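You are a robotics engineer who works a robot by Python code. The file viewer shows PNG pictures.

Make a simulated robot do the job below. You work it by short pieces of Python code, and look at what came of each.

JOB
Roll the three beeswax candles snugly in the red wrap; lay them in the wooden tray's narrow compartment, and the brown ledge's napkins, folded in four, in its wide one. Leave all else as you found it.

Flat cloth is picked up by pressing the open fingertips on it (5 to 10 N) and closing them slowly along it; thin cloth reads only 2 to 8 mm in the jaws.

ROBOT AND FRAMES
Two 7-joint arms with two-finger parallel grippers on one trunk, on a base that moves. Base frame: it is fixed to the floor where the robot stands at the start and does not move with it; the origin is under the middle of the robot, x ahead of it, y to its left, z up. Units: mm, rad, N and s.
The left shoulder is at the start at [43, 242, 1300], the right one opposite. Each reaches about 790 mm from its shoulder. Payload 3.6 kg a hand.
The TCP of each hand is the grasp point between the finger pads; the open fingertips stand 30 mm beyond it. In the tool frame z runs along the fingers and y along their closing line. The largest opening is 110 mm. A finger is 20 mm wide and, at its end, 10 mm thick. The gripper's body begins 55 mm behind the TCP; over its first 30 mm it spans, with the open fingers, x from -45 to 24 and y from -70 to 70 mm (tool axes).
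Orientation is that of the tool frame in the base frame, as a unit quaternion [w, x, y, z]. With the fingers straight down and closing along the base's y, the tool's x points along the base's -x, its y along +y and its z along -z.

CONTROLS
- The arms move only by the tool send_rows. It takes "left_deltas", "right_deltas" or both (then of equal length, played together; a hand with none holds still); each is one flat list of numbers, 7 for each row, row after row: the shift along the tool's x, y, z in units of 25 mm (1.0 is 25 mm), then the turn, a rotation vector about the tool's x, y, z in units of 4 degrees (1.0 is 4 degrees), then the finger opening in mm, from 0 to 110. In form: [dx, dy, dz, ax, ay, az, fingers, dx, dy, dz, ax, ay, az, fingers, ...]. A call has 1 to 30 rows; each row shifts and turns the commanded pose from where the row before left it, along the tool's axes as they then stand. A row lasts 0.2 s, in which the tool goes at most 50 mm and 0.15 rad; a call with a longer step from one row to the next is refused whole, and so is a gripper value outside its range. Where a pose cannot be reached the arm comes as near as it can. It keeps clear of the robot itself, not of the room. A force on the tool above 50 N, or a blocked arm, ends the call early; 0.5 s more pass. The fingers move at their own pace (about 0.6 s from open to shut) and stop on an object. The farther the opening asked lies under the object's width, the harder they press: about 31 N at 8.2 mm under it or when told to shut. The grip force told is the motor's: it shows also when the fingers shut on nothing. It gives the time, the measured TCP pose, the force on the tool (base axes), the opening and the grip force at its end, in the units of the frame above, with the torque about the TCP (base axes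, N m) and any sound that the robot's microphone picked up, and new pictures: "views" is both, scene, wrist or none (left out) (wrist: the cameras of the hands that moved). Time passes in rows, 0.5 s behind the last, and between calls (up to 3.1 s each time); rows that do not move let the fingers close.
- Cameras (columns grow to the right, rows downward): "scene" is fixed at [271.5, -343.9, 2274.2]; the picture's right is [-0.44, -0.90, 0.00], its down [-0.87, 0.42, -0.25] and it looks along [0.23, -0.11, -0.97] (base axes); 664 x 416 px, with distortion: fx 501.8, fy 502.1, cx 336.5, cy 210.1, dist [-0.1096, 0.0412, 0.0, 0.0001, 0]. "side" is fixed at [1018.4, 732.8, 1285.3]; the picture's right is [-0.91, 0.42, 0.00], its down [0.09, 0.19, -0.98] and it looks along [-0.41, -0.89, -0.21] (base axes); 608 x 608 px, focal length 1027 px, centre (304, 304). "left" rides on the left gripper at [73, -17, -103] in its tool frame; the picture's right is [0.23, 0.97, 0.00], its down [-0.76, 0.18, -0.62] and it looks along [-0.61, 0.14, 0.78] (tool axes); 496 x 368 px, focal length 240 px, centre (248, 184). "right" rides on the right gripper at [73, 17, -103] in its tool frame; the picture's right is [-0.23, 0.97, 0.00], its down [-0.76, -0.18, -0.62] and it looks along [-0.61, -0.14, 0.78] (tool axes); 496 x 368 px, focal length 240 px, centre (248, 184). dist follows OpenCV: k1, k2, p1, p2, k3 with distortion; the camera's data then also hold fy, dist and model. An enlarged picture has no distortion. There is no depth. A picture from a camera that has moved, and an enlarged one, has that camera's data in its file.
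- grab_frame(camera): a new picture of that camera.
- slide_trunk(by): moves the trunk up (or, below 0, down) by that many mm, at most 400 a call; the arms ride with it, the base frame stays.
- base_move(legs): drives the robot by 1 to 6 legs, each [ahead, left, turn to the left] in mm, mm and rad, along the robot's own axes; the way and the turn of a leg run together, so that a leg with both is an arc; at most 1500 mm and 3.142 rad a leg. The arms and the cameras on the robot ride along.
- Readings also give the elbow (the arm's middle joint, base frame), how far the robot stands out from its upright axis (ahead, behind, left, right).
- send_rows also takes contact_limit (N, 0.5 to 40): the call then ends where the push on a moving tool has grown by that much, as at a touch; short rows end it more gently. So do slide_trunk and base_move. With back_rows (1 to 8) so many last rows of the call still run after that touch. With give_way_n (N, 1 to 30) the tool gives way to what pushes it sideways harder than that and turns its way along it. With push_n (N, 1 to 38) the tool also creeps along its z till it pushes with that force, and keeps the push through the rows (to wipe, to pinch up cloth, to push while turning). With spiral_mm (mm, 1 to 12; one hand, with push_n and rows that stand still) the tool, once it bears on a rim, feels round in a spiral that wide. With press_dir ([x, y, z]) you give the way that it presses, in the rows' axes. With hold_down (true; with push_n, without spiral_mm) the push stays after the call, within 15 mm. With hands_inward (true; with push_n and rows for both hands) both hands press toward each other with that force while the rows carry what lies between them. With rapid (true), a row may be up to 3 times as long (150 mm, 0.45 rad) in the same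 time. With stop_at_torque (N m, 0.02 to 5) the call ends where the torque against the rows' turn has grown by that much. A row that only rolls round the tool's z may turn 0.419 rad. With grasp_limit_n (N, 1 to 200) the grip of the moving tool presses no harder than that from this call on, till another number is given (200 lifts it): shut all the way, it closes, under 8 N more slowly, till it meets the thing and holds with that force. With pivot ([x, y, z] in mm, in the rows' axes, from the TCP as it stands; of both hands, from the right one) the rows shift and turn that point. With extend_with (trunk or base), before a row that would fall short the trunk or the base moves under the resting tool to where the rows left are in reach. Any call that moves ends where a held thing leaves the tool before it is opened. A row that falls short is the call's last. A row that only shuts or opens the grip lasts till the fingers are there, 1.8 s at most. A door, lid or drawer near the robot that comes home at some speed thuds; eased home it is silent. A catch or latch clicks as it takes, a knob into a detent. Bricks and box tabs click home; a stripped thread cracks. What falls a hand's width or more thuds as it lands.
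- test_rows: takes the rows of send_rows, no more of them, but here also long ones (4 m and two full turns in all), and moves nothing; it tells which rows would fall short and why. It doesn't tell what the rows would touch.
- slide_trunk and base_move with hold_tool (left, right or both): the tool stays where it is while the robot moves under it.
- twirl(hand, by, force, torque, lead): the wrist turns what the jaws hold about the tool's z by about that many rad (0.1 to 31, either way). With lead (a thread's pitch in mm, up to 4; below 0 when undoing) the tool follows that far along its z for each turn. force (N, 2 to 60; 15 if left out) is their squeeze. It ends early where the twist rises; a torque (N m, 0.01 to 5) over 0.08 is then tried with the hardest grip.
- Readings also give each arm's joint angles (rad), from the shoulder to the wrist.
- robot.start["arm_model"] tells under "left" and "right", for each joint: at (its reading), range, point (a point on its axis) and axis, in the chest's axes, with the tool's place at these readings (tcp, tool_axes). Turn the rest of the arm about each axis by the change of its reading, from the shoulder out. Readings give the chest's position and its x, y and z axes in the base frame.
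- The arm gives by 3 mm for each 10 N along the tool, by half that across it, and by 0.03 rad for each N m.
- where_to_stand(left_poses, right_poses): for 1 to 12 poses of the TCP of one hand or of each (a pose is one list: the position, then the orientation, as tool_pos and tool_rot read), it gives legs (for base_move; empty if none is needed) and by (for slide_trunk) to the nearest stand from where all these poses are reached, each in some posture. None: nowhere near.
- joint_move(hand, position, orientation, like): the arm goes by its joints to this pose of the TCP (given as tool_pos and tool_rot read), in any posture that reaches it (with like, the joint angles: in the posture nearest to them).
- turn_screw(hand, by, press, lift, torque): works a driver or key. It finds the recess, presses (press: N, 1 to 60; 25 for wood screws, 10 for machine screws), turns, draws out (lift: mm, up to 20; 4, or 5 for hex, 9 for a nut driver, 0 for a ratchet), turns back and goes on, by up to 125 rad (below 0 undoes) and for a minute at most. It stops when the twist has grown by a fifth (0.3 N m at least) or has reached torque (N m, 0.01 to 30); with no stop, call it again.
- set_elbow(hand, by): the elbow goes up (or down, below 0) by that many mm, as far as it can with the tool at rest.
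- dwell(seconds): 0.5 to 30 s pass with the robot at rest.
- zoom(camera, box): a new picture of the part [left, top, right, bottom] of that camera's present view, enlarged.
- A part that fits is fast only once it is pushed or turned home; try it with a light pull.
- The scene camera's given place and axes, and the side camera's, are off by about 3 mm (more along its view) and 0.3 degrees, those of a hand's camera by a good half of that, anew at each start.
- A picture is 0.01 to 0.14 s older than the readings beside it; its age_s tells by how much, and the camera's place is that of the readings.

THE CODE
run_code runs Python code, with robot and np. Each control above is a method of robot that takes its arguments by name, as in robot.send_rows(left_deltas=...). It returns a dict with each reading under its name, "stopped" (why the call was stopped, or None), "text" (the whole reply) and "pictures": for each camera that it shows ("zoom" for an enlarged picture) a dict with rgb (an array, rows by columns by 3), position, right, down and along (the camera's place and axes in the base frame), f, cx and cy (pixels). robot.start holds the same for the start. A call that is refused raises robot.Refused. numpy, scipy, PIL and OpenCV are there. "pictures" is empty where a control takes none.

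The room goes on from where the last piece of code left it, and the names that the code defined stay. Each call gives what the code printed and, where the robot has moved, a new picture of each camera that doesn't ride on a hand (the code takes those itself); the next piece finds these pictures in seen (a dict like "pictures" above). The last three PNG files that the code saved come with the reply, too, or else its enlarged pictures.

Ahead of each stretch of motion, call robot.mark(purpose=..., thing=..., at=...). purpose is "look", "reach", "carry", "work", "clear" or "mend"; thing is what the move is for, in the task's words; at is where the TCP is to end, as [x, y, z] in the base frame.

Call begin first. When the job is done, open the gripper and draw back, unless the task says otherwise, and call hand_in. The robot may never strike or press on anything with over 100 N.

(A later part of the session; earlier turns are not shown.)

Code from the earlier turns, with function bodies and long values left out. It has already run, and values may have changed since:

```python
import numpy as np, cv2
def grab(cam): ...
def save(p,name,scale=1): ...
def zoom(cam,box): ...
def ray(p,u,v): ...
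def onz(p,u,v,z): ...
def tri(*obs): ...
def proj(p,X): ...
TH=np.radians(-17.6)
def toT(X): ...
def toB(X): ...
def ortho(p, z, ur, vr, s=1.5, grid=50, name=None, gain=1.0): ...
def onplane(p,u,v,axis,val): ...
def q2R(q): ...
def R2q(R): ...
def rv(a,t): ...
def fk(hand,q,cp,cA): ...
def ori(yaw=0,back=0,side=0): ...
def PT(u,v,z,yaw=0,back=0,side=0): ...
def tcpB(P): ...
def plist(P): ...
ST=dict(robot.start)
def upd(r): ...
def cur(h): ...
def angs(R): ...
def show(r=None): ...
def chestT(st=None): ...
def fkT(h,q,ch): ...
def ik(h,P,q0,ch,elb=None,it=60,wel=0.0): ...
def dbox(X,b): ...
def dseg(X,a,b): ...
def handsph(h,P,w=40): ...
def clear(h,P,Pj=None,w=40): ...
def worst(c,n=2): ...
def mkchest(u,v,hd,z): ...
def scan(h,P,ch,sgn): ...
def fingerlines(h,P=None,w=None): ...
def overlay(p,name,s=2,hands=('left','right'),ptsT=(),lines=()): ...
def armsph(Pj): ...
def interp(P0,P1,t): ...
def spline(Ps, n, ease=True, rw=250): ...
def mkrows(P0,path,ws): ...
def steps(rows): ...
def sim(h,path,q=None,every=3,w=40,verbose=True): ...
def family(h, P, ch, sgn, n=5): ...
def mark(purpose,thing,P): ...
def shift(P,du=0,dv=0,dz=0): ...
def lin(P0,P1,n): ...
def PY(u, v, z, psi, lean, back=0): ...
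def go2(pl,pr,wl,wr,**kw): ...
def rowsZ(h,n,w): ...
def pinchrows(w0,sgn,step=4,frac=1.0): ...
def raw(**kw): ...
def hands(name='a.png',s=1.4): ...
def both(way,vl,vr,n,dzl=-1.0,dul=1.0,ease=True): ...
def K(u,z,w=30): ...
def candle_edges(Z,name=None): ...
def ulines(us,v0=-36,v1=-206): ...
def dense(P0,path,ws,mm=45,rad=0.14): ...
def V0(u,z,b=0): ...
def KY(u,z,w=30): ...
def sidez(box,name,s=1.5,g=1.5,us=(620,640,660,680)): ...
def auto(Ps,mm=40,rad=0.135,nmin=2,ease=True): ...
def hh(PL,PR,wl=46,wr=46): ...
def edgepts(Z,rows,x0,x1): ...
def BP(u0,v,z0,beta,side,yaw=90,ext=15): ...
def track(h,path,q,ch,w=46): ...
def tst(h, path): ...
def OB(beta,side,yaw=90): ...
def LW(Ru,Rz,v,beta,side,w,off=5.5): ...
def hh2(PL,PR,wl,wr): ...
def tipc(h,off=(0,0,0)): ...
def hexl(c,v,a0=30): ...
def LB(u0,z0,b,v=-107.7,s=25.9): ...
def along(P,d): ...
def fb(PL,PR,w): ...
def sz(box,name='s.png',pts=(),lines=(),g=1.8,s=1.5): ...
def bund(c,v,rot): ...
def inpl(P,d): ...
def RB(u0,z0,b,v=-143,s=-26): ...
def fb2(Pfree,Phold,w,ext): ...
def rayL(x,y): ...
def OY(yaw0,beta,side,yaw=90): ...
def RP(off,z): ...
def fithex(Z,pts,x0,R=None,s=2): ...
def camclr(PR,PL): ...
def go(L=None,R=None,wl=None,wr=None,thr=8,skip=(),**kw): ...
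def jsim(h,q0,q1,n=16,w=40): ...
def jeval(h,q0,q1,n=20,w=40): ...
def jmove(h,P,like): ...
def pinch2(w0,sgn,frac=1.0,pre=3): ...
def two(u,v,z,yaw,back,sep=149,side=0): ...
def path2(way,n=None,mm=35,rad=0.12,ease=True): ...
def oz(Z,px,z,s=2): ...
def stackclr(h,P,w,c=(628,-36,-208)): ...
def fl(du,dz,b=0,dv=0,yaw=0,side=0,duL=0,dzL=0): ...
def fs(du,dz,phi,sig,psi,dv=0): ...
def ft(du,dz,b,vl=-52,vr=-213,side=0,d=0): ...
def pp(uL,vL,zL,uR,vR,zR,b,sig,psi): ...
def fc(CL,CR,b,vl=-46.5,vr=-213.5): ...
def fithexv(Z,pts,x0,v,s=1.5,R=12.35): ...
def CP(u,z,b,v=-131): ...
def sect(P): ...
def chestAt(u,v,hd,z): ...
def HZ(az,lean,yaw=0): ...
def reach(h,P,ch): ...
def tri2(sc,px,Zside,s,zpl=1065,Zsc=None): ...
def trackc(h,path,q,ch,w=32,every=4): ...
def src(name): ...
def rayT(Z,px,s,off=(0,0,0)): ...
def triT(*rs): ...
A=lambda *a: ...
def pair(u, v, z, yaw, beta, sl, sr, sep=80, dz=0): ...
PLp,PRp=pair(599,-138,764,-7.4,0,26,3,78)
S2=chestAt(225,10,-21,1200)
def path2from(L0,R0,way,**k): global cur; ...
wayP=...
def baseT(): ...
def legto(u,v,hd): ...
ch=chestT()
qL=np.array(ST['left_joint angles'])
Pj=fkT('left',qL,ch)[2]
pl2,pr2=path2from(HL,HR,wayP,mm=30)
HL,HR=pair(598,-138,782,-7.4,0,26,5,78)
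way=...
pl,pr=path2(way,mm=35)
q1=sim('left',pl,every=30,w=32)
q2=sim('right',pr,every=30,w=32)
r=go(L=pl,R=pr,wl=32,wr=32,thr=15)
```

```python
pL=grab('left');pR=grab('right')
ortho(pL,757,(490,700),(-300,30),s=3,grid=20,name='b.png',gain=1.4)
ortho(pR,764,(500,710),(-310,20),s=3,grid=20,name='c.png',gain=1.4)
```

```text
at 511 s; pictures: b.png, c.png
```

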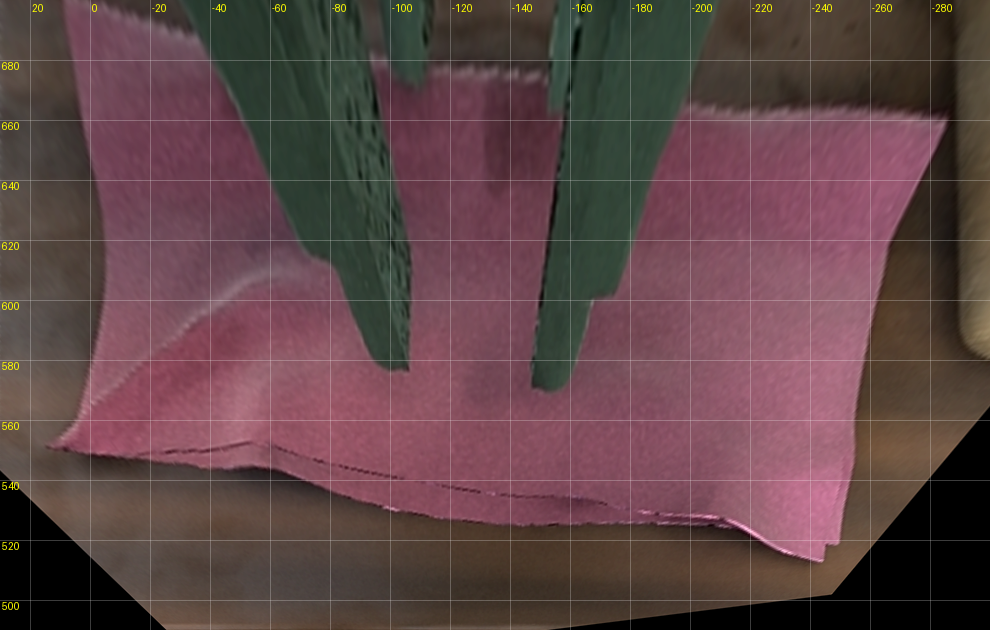

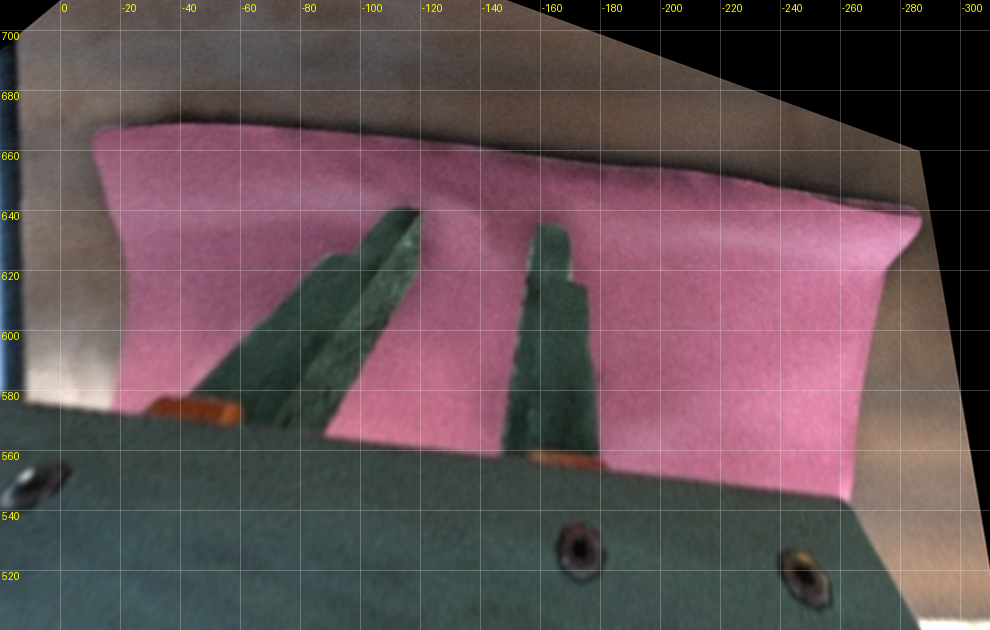

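```python
PLp=(A(561,-128,764),OY(-6.5,26,0,0));PRp=(A(638,-148.3,764.5),OY(-6.5,3,0,180))
mark('reach','pink napkin, middle of the folded strip',PLp)
T0={h:toT(ST[h+'_torque']) for h in('left','right')};F0={h:toT(ST[h+'_force']) for h in('left','right')}
r=go(L=spline([cur('left'),(A(560,-128,772),PLp[1]),PLp],4),R=spline([cur('right'),(A(637.5,-148,774),PRp[1]),PRp],4),wl=32,wr=32,thr=15,skip=('table',))
st=[0.,0,0,0,0,0,32.]*4
r=raw(left_deltas=st,right_deltas=st,push_n=8,press_dir=[0.2,0,0.98])
def bal(h):
    P=cur(h);F=toT(ST[h+'_force'])-F0[h];Tq=toT(ST[h+'_torque'])-T0[h]
    Tt=Tq-np.cross(0.030*P[1][:,2],F)   # about the fingertip centre
    y=P[1][:,1];n=np.cross(y,[0,0,1.])
    print(h,'F',F.round(1),'T',Tq.round(3),'offset along tool y (mm)',round(1000*Tt@n/max(F[2],.1),1),'tool y',y.round(2))
bal('left');bal('right')
```

```text
stopped: None t 512.4
l tip [ 561.6 -128.3  763.7] yaw/back/side [-7.3 25.6  3.3] w 31.8 gf 0.0 F [-0.  -0.2  0.1] elb [535. 163. 933.] q [0.67, 0.12, -1.41, 1.82, 0.93, -2.28, 2.48]
r tip [ 637.9 -149.4  764.8] yaw/back/side [173.3   3.    0.2] w 31.8 gf 0.0 F [0.1 0.1 0.1] elb [ 415. -346.  995.] q [0.97, 0.17, -1.3, 1.48, 1.41, -1.91, -1.58]
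["left joints allow a turn about the tool's z of: [5.934, -1.047]", "right joints allow a turn about the tool's z of: [4.712, -1.396]"]
left err [ 0.6 -0.3 -0.3] [('table', (74, 'h28')), ('ledge', (131, 'a9')), ('tray', (132, 'h7'))]
right err [-0.1 -1.1  0.3] [('ledge', (27, 'h0')), ('rod', (71, 'h0')), ('table', (84, 'h28'))]
stopped: None t 513.5
l tip [ 562.3 -128.8  761.8] yaw/back/side [-7.2 25.7  3.3] w 32.0 gf 0.0 F [-2.   0.4  9. ] elb [535. 162. 934.] q [0.68, 0.12, -1.41, 1.8, 0.92, -2.27, 2.47]
r tip [ 639.1 -148.1  760.5] yaw/back/side [173.3   3.    0.3] w 31.8 gf 0.6 F [-1.7 -0.2  6.8] elb [ 415. -343.  994.] q [0.96, 0.16, -1.3, 1.46, 1.4, -1.89, -1.6]
[]
left F [-1.9  0.7  8.8] T [ 0.1 -0.   0.1] offset along tool y (mm) 15.6 tool y [ 0.1  1.  -0. ]
right F [-1.9 -0.5  6.6] T [-0.1  0.1 -0. ] offset along tool y (mm) 14.0 tool y [-0.1 -1.  -0. ]
at 514 s; pictures: scene, side
```

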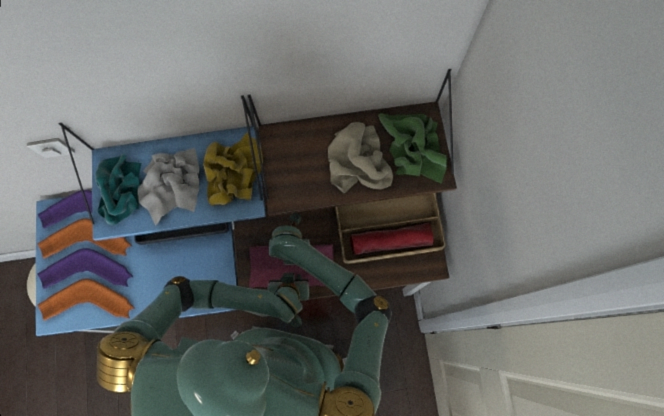

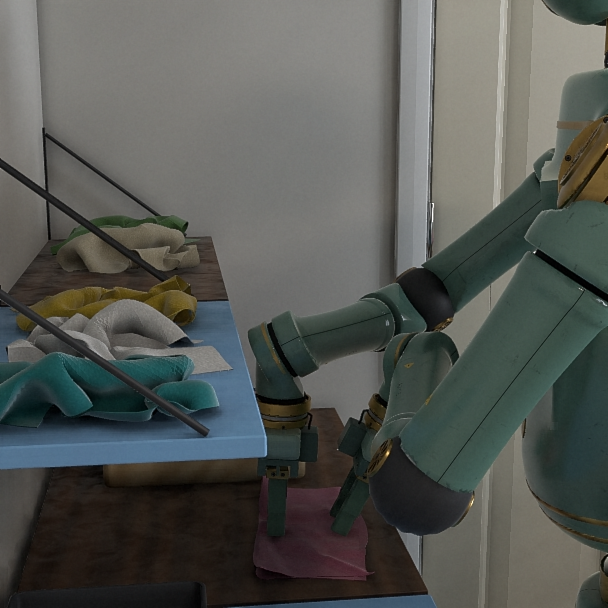

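```python
def tiltrow(h,deg,w=32):
    # positive: unloads the +y finger
    P=cur(h);n=np.cross(P[1][:,1],[0,0,1.]);n/=np.linalg.norm(n)
    return mkrows(P,[(P[0],rv(list(n),np.radians(deg))@P[1])],w)
st=[0.,0,0,0,0,0,32.]*2
r=raw(left_deltas=tiltrow('left',1.0)+st,right_deltas=tiltrow('right',1.1)+st,push_n=8,press_dir=[0.2,0,0.98])
bal('left');bal('right')
```

```text
stopped: None t 514.5
l tip [ 562.1 -128.6  761.8] yaw/back/side [-6.9 26.1  2.6] w 31.8 gf 0.0 F [ 0.3 -1.4  8.5] elb [533. 161. 933.] q [0.67, 0.12, -1.41, 1.8, 0.93, -2.29, 2.48]
r tip [ 639.5 -147.9  760.3] yaw/back/side [173.3   2.7   1.4] w 31.8 gf 0.1 F [-3.1 -0.8  9.6] elb [ 418. -339.  996.] q [0.97, 0.14, -1.31, 1.44, 1.4, -1.91, -1.59]
[]
left F [ 0.5 -1.1  8.3] T [-0.  -0.1  0. ] offset along tool y (mm) 2.8 tool y [0.1 1.  0. ]
right F [-3.3 -1.1  9.4] T [-0.   0.2  0. ] offset along tool y (mm) -2.1 tool y [-0.1 -1.   0. ]
at 515 s; pictures: scene, side
```

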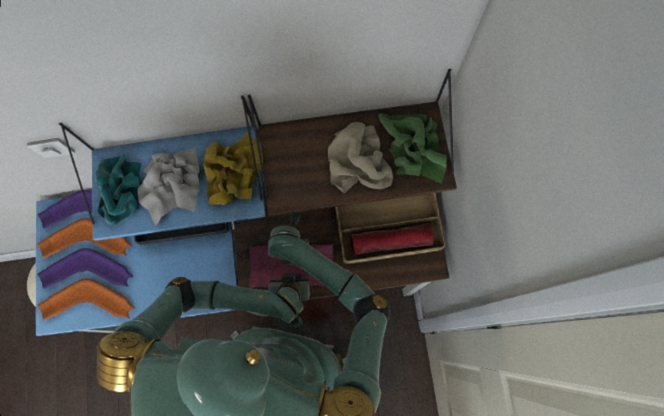

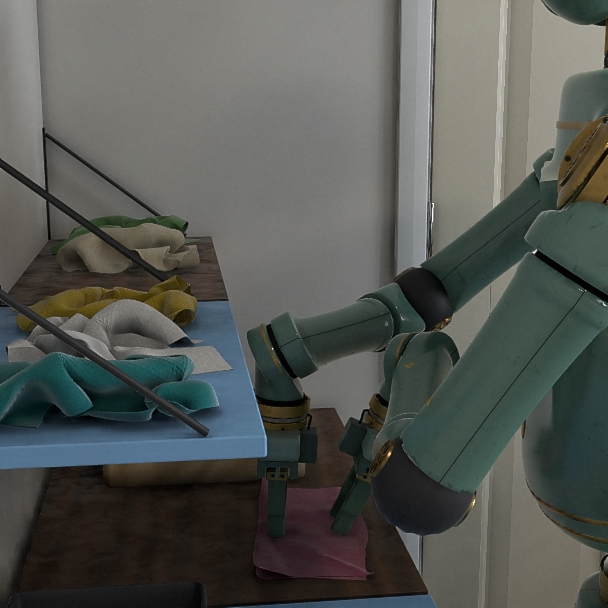

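```python
mark('work','fold the pink napkin in four',cur('left'))
r=raw(left_deltas=pinch2(32,0,pre=0),right_deltas=pinch2(32,0,pre=0),push_n=8,press_dir=[0.15,0,0.99])
hands('a.png')
sz([220,440,400,608],'b.png',g=1.8,s=1.4)
```

```text
stopped: None t 522.1
l tip [ 563.6 -128.6  762.4] yaw/back/side [-7.3 26.4  2.4] w 2.0 gf 30.4 F [1.  0.8 8.6] elb [532. 160. 933.] q [0.67, 0.11, -1.4, 1.79, 0.92, -2.29, 2.48]
r tip [ 639.3 -148.   760.4] yaw/back/side [173.6   2.9   1.2] w 3.2 gf 5.3 F [-1.   0.4  8.1] elb [ 416. -341.  995.] q [0.97, 0.15, -1.31, 1.45, 1.4, -1.91, -1.59]
[]
at 522 s; pictures: scene, side, a.png, b.png
```

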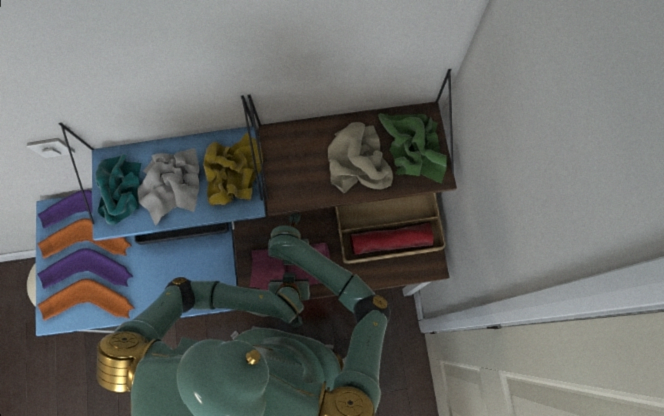

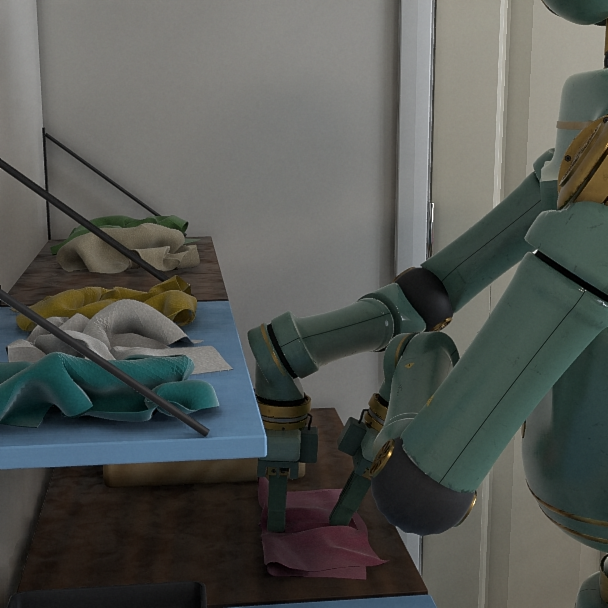

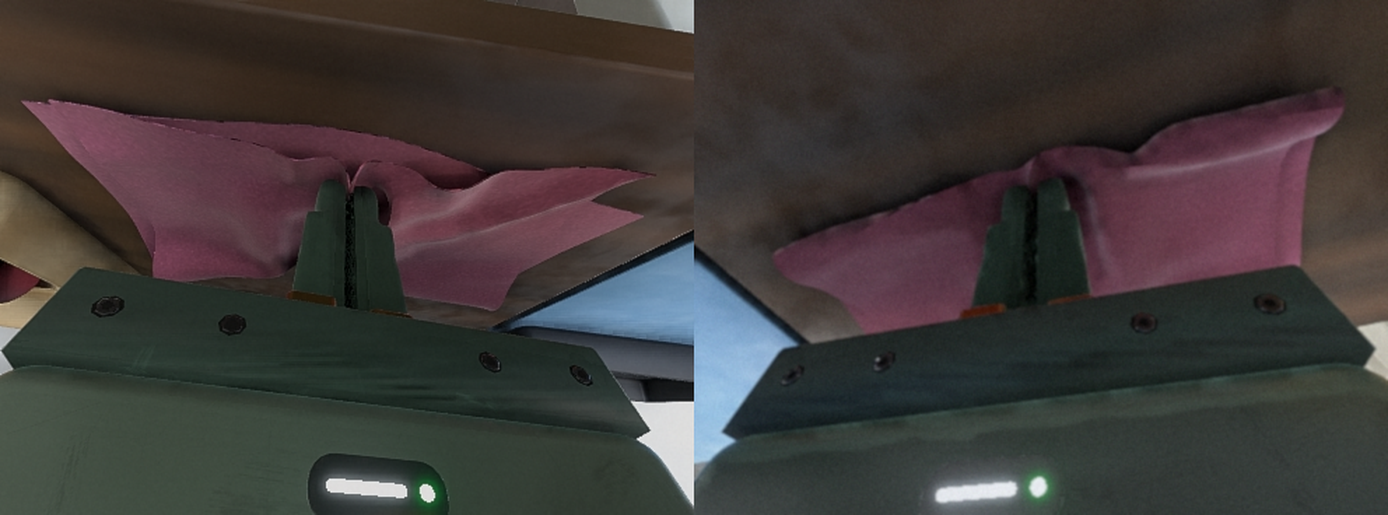

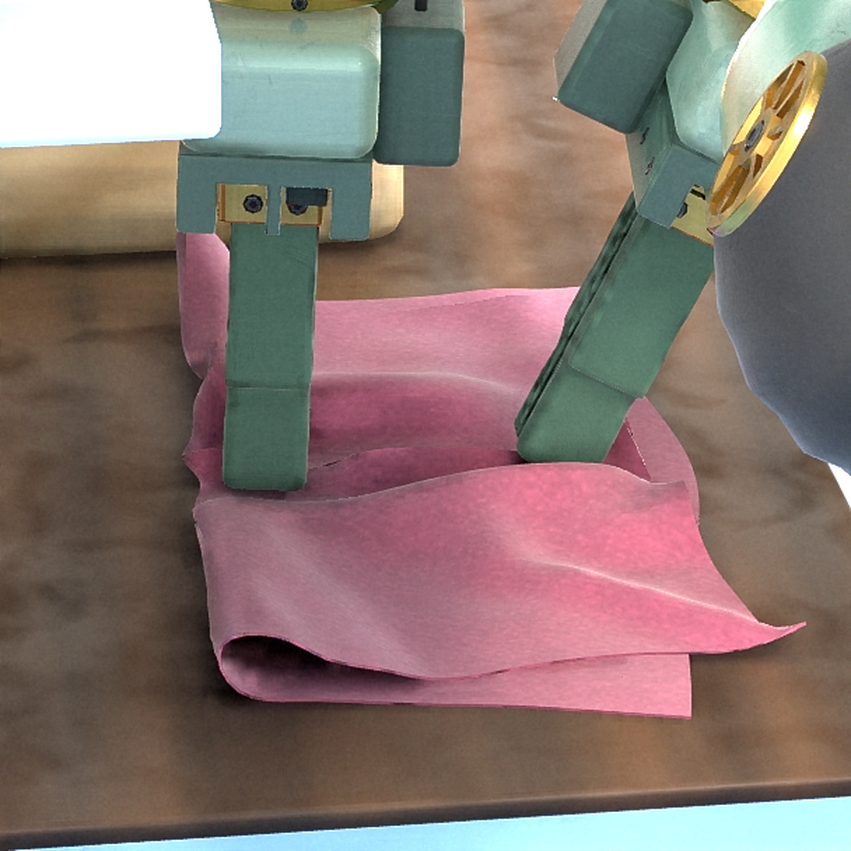

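```python
ZL=zoom('left',[160,70,340,205]);ZR=zoom('right',[160,70,340,205])
for Zx,n in((ZL,'a.png'),(ZR,'b.png')):
    Zx['rgb']=np.clip(Zx['rgb']*1.8,0,255).astype(np.uint8)
    overlay(Zx,n,2,hands=())
ortho(grab('right'),760,(520,710),(-310,20),s=3,grid=20,name='c.png',gain=1.6)
print(r['text'])
```

```text
time: 522.1
left_tool_pos: [485.9, -287.9, 789.2]
left_tool_rot: [0.226, 0.205, 0.952, -0.041]
left_force: [1.2, 0.5, 8.6]
left_mean force: [0.89, -0.13, 8.55]
left_torque: [0.0, -0.16, 0.03]
left_grip_width: 2.0
left_finger_force: 30.4
left_joint angles: [0.668, 0.113, -1.405, 1.792, 0.923, -2.293, 2.475]
left_elbow: [555.9, -8.0, 932.9]
right_tool_pos: [563.4, -333.3, 790.4]
right_tool_rot: [0.013, 0.978, -0.208, 0.024]
right_force: [-0.8, 0.7, 8.1]
right_mean force: [-0.76, 0.56, 8.18]
right_torque: [-0.03, 0.08, -0.01]
right_grip_width: 3.2
right_finger_force: 5.3
right_joint angles: [0.969, 0.148, -1.307, 1.449, 1.398, -1.908, -1.592]
right_elbow: [293.8, -450.8, 995.2]
left joints allow a turn about the tool's z of: [5.934, -1.047]
right joints allow a turn about the tool's z of: [4.538, -1.396]
trunk travel left (down, up): [-316.0, 447.0]
robot x, y, heading: [224.0, -52.3, -0.676]
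stands out: [530.0, 320.0, 310.0, 320.0]
chest position: [256.9, -86.5, 1202.2]
chest axes: [[0.773, -0.6202, -0.1334], [0.6258, 0.78, -0.0001], [0.1042, -0.0834, 0.9911]]
at 522 s; pictures: a.png, b.png, c.png
```

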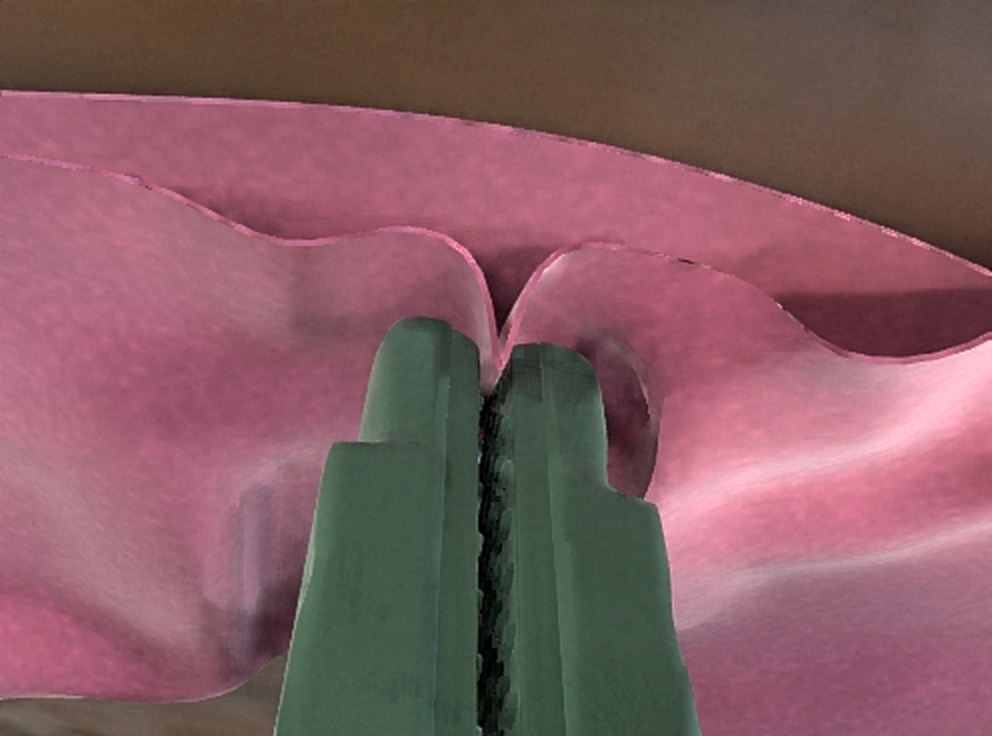

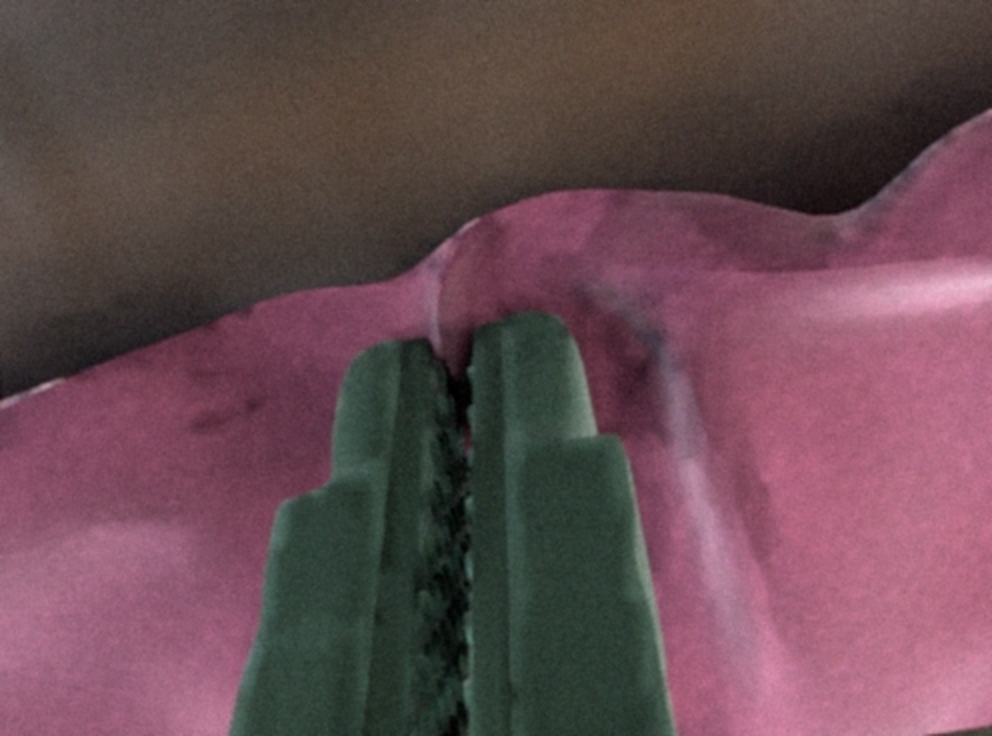

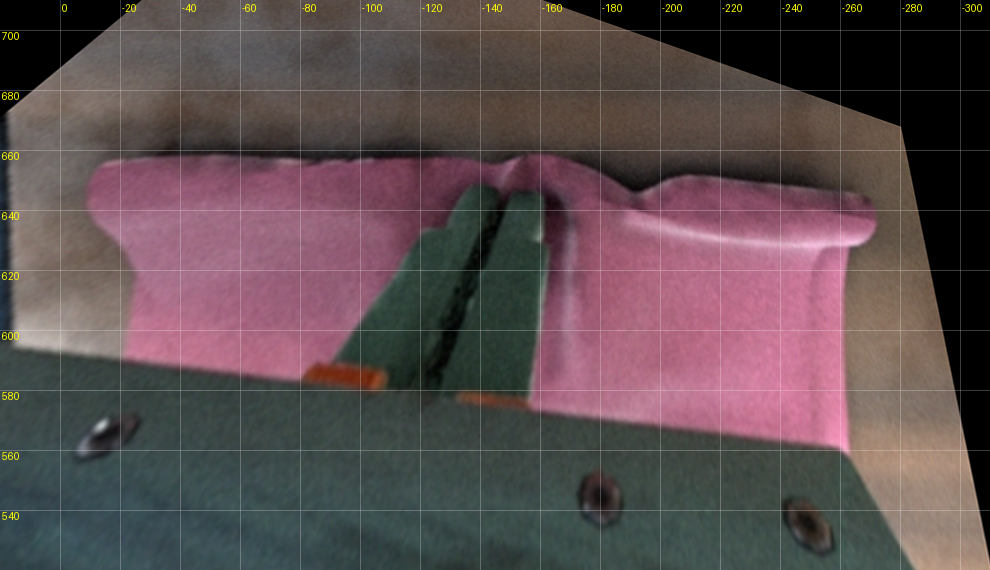

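```python
pL=grab('left')
ortho(pL,757,(500,600),(-200,-60),s=7,grid=10,name='b.png',gain=1.6)
print(toT(np.array(pL['position'])))
```

```text
[ 438.  -132.2  849.1]
at 522 s; pictures: b.png
```

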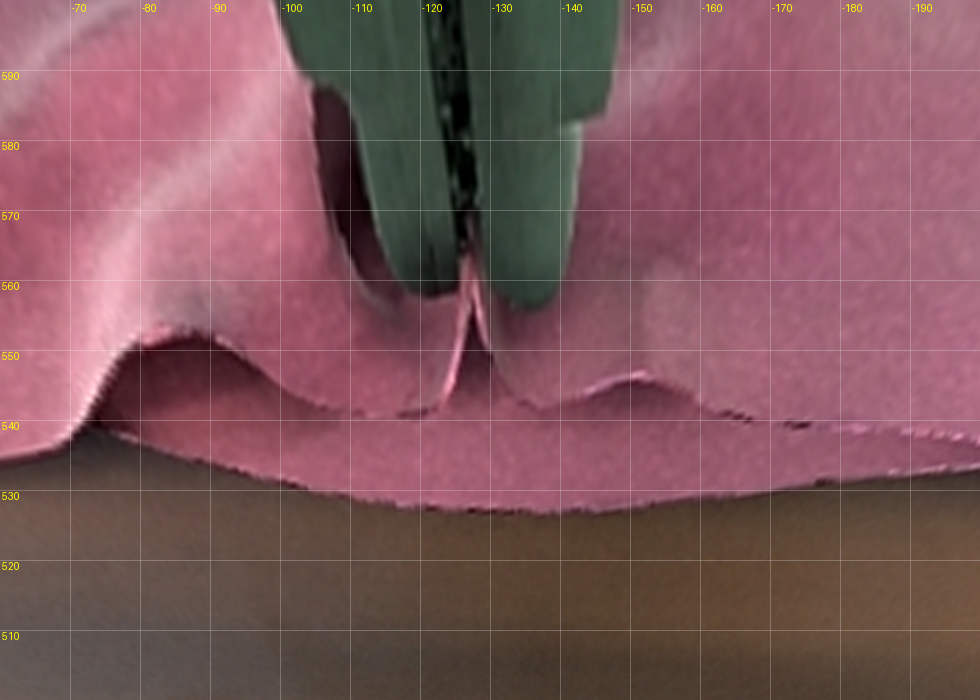

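```python
P0=cur('left');print(P0[0],angs(P0[1]),ST['time'])
Rn=rv(list(P0[1][:,1]),np.radians(8))@P0[1];print(angs(Rn))
if angs(Rn)[1]>angs(P0[1])[1]: Rn=rv(list(P0[1][:,1]),np.radians(-8))@P0[1]
PL=(A(542.1,-126,762.3),Rn)
mark('mend','pink napkin, lower layer missed by the left pinch',PL)
path=[shift(P0,0,0,4),shift(P0,0,0,6),interp(shift(P0,0,0,7),shift(PL,0,0,6),.5),shift(PL,0,0,3),PL]
r=go(L=path,wl=[12,24,32,36,36],skip=('table',))
pL=grab('left')
ortho(pL,757,(500,600),(-200,-60),s=7,grid=10,name='b.png',gain=1.6)
sz([220,440,400,608],'a.png',g=1.8,s=1.3)
```

```text
[ 563.6 -128.6  762.4] [-7.3 26.4  2.4] 522.1
[-6.9 18.5  1.3]
stopped: None t 523.3
l tip [ 542.  -126.1  760.5] yaw/back/side [-6.9 18.2  1.5] w 36.0 gf 0.1 F [ 1.  -0.3  4.8] elb [523. 161. 927.] q [0.63, 0.1, -1.33, 1.81, 1.05, -2.33, 2.46]
r tip [ 639.4 -148.   760.4] yaw/back/side [173.6   2.9   1.2] w 3.2 gf 4.9 F [-0.8  0.4  7.3] elb [ 416. -341.  995.] q [0.97, 0.15, -1.31, 1.45, 1.4, -1.91, -1.59]
["left joints allow a turn about the tool's z of: [5.76, -1.047]"]
left err [-0.1 -0.1 -1.8] [('table', (75, 'h27')), ('tray', (134, 'h7')), ('ledge', (145, 'a9'))]
at 523 s; pictures: scene, side, b.png, a.png
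```

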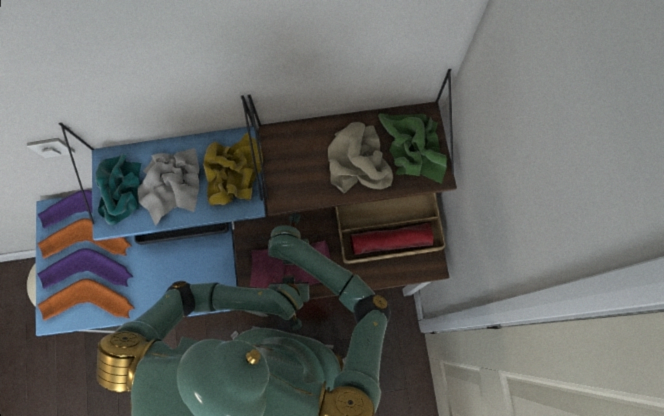

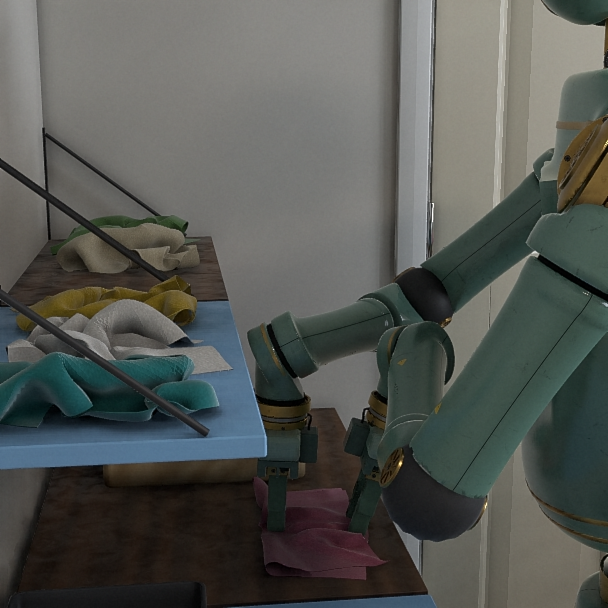

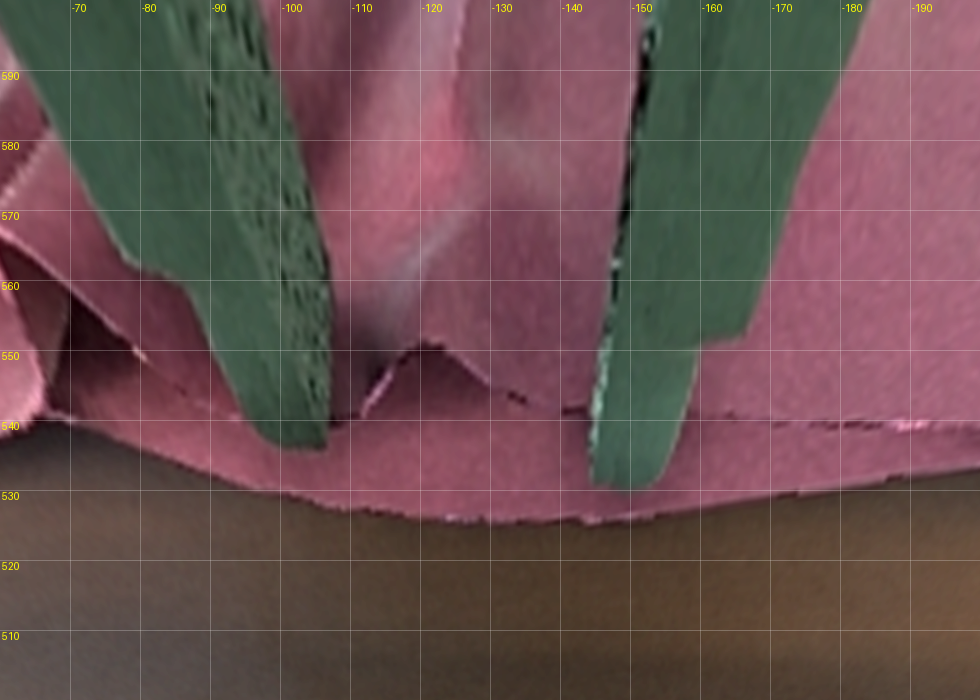

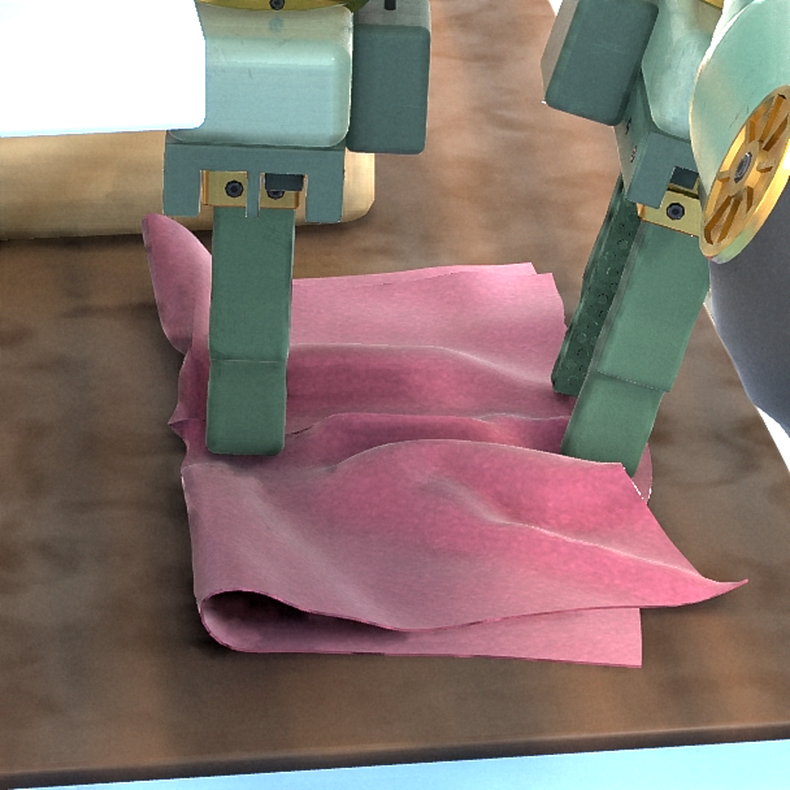

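```python
bal('left')
b=np.radians(18)
r=raw(left_deltas=[0.,0,0,0,0,0,36.]*2,push_n=8,press_dir=[float(np.sin(b)),0,float(np.cos(b))]);bal('left')
def off(h):
    P=cur(h);F=toT(ST[h+'_force'])-F0[h];Tq=toT(ST[h+'_torque'])-T0[h]
    Tt=Tq-np.cross(0.030*P[1][:,2],F);n=np.cross(P[1][:,1],[0,0,1.]);return 1000*Tt@n/max(F[2],.1)
d=off('left')
if abs(d)<9:
    r=raw(left_deltas=pinch2(36,0,pre=0),push_n=8,press_dir=[float(np.sin(b)),0,float(np.cos(b))])
    ZL=zoom('left',[130,60,370,240]);ZL['rgb']=np.clip(ZL['rgb']*1.8,0,255).astype(np.uint8);overlay(ZL,'b.png',2,hands=())
    sz([220,440,400,608],'a.png',g=1.8,s=1.3)
```

```text
left F [ 1.2 -0.   4.6] T [-0. -0.  0.] offset along tool y (mm) -6.1 tool y [0.1 1.  0. ]
stopped: None t 523.9
l tip [ 541.7 -126.1  760.4] yaw/back/side [-6.8 18.1  1.5] w 36.0 gf 0.0 F [0.5 0.9 8.4] elb [523. 161. 927.] q [0.62, 0.1, -1.32, 1.81, 1.05, -2.33, 2.45]
r tip [ 639.3 -148.1  760.4] yaw/back/side [173.6   2.9   1.2] w 3.2 gf 5.3 F [-0.7  0.3  8.8] elb [ 416. -340.  995.] q [0.97, 0.15, -1.31, 1.45, 1.4, -1.91, -1.59]
[]
left F [0.6 1.1 8.2] T [ 0. -0.  0.] offset along tool y (mm) -2.4 tool y [0.1 1.  0. ]
stopped: None t 531.9
l tip [ 541.5 -125.9  760.4] yaw/back/side [-6.4 18.2  1.6] w 3.5 gf 5.8 F [0.5 0.5 5.7] elb [520. 162. 926.] q [0.62, 0.1, -1.32, 1.81, 1.04, -2.33, 2.46]
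r tip [ 639.3 -148.1  760.4] yaw/back/side [173.6   2.9   1.2] w 3.2 gf 5.1 F [-0.8  0.6  8.7] elb [ 417. -341.  995.] q [0.97, 0.15, -1.31, 1.45, 1.4, -1.91, -1.59]
[]
at 532 s; pictures: scene, side, b.png, a.png
```

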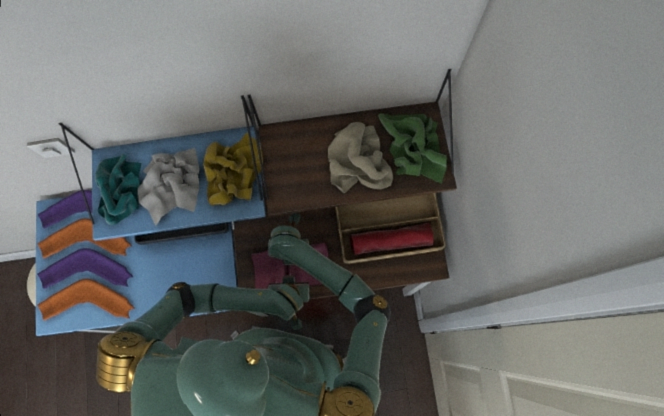

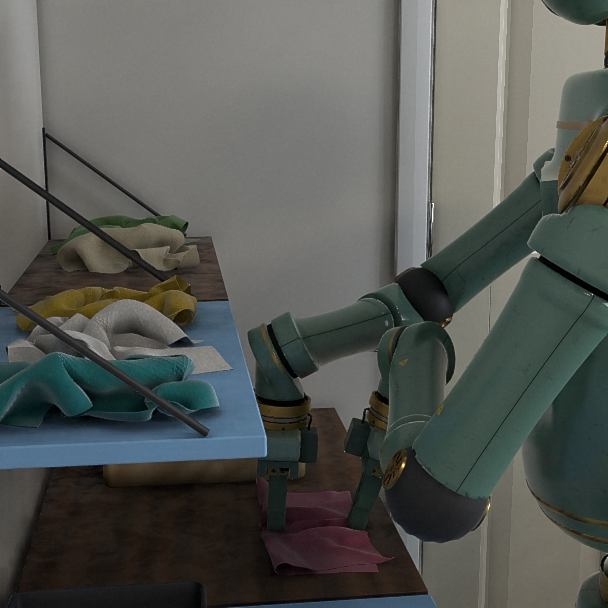

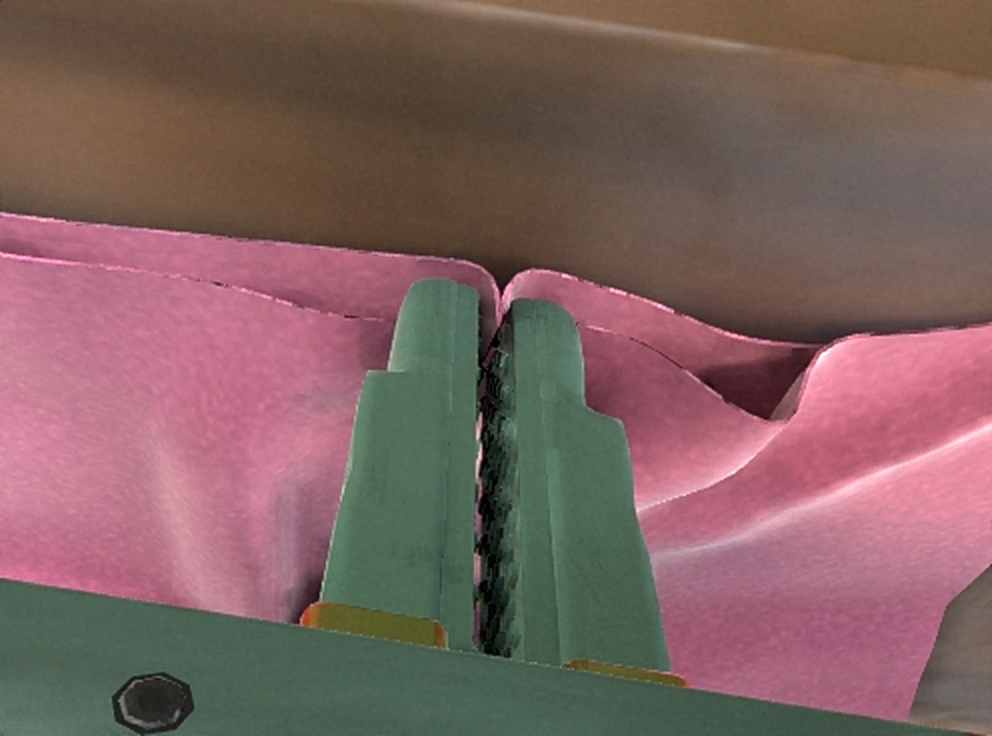

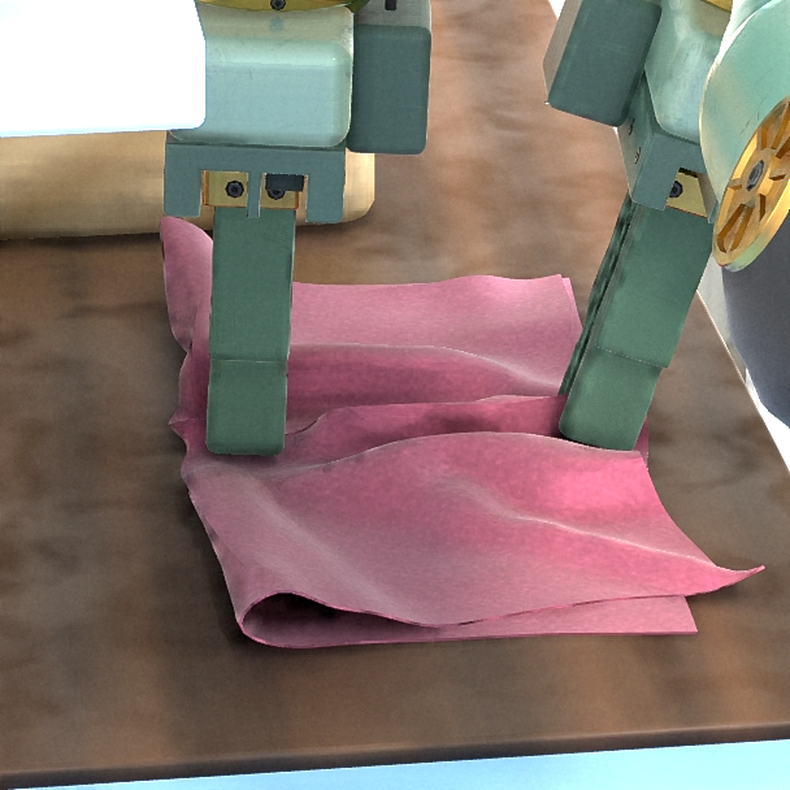

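```python
OF2=A(-2,12,0)
def pair(u,v,z,yaw,beta,sl,sr,sep=94,dz=0):
    c=A(u,v,z);e=A(np.cos(np.radians(yaw)),np.sin(np.radians(yaw)),0)
    Rz=rv([0,0,1],np.radians(yaw+90))
    return (c-e*sep/2+OF2+A(0,0,dz),Rz@OB(beta,sl,-90)),(c+e*sep/2,Rz@OB(beta,sr,90))
way=[pair(588,-143,790,-6.5,0,18,3,95.5),pair(580,-147,835,-12,0,18,2,95)]
print(way[0][0][0],way[0][1][0])
pl,pr=path2(way,mm=12)
mark('work','fold the pink napkin in four',way[-1][0])
r=go(L=pl,R=pr,wl=0,wr=0,skip=('table',),thr=12)
hands('a.png')
sz([200,400,420,608],'b.png',g=1.8,s=1.4)
```

```text
[ 538.6 -125.6  790. ] [ 635.4 -148.4  790. ]
stopped: None t 534.5
l tip [ 532.4 -125.4  832.5] yaw/back/side [-12.7  17.1   3.4] w 3.2 gf 4.9 F [ 0.1 -0.2 -0.2] elb [513. 148. 926.] q [0.6, 0.05, -1.2, 2.0, 1.48, -2.86, 2.72]
r tip [ 626.8 -157.   831.3] yaw/back/side [167.9   2.    0.9] w 1.5 gf 31.2 F [0.2 0.3 0.1] elb [ 428. -370. 1027.] q [1.09, 0.22, -1.3, 1.65, 1.66, -2.1, -1.28]
["left joints allow a turn about the tool's z of: [5.76, -0.349]", "right joints allow a turn about the tool's z of: [4.363, -1.745]"]
left err [ 0.9 -0.3 -2.5] [('table', (118, 'a9')), ('ledge', (152, 'a10')), ('tray', (181, 'h7'))]
right err [ 0.3 -0.1 -3.7] [('ledge', (19, 'h0')), ('rod', (63, 'h0')), ('tray', (144, 'h25'))]
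at 535 s; pictures: scene, side, a.png, b.png
```

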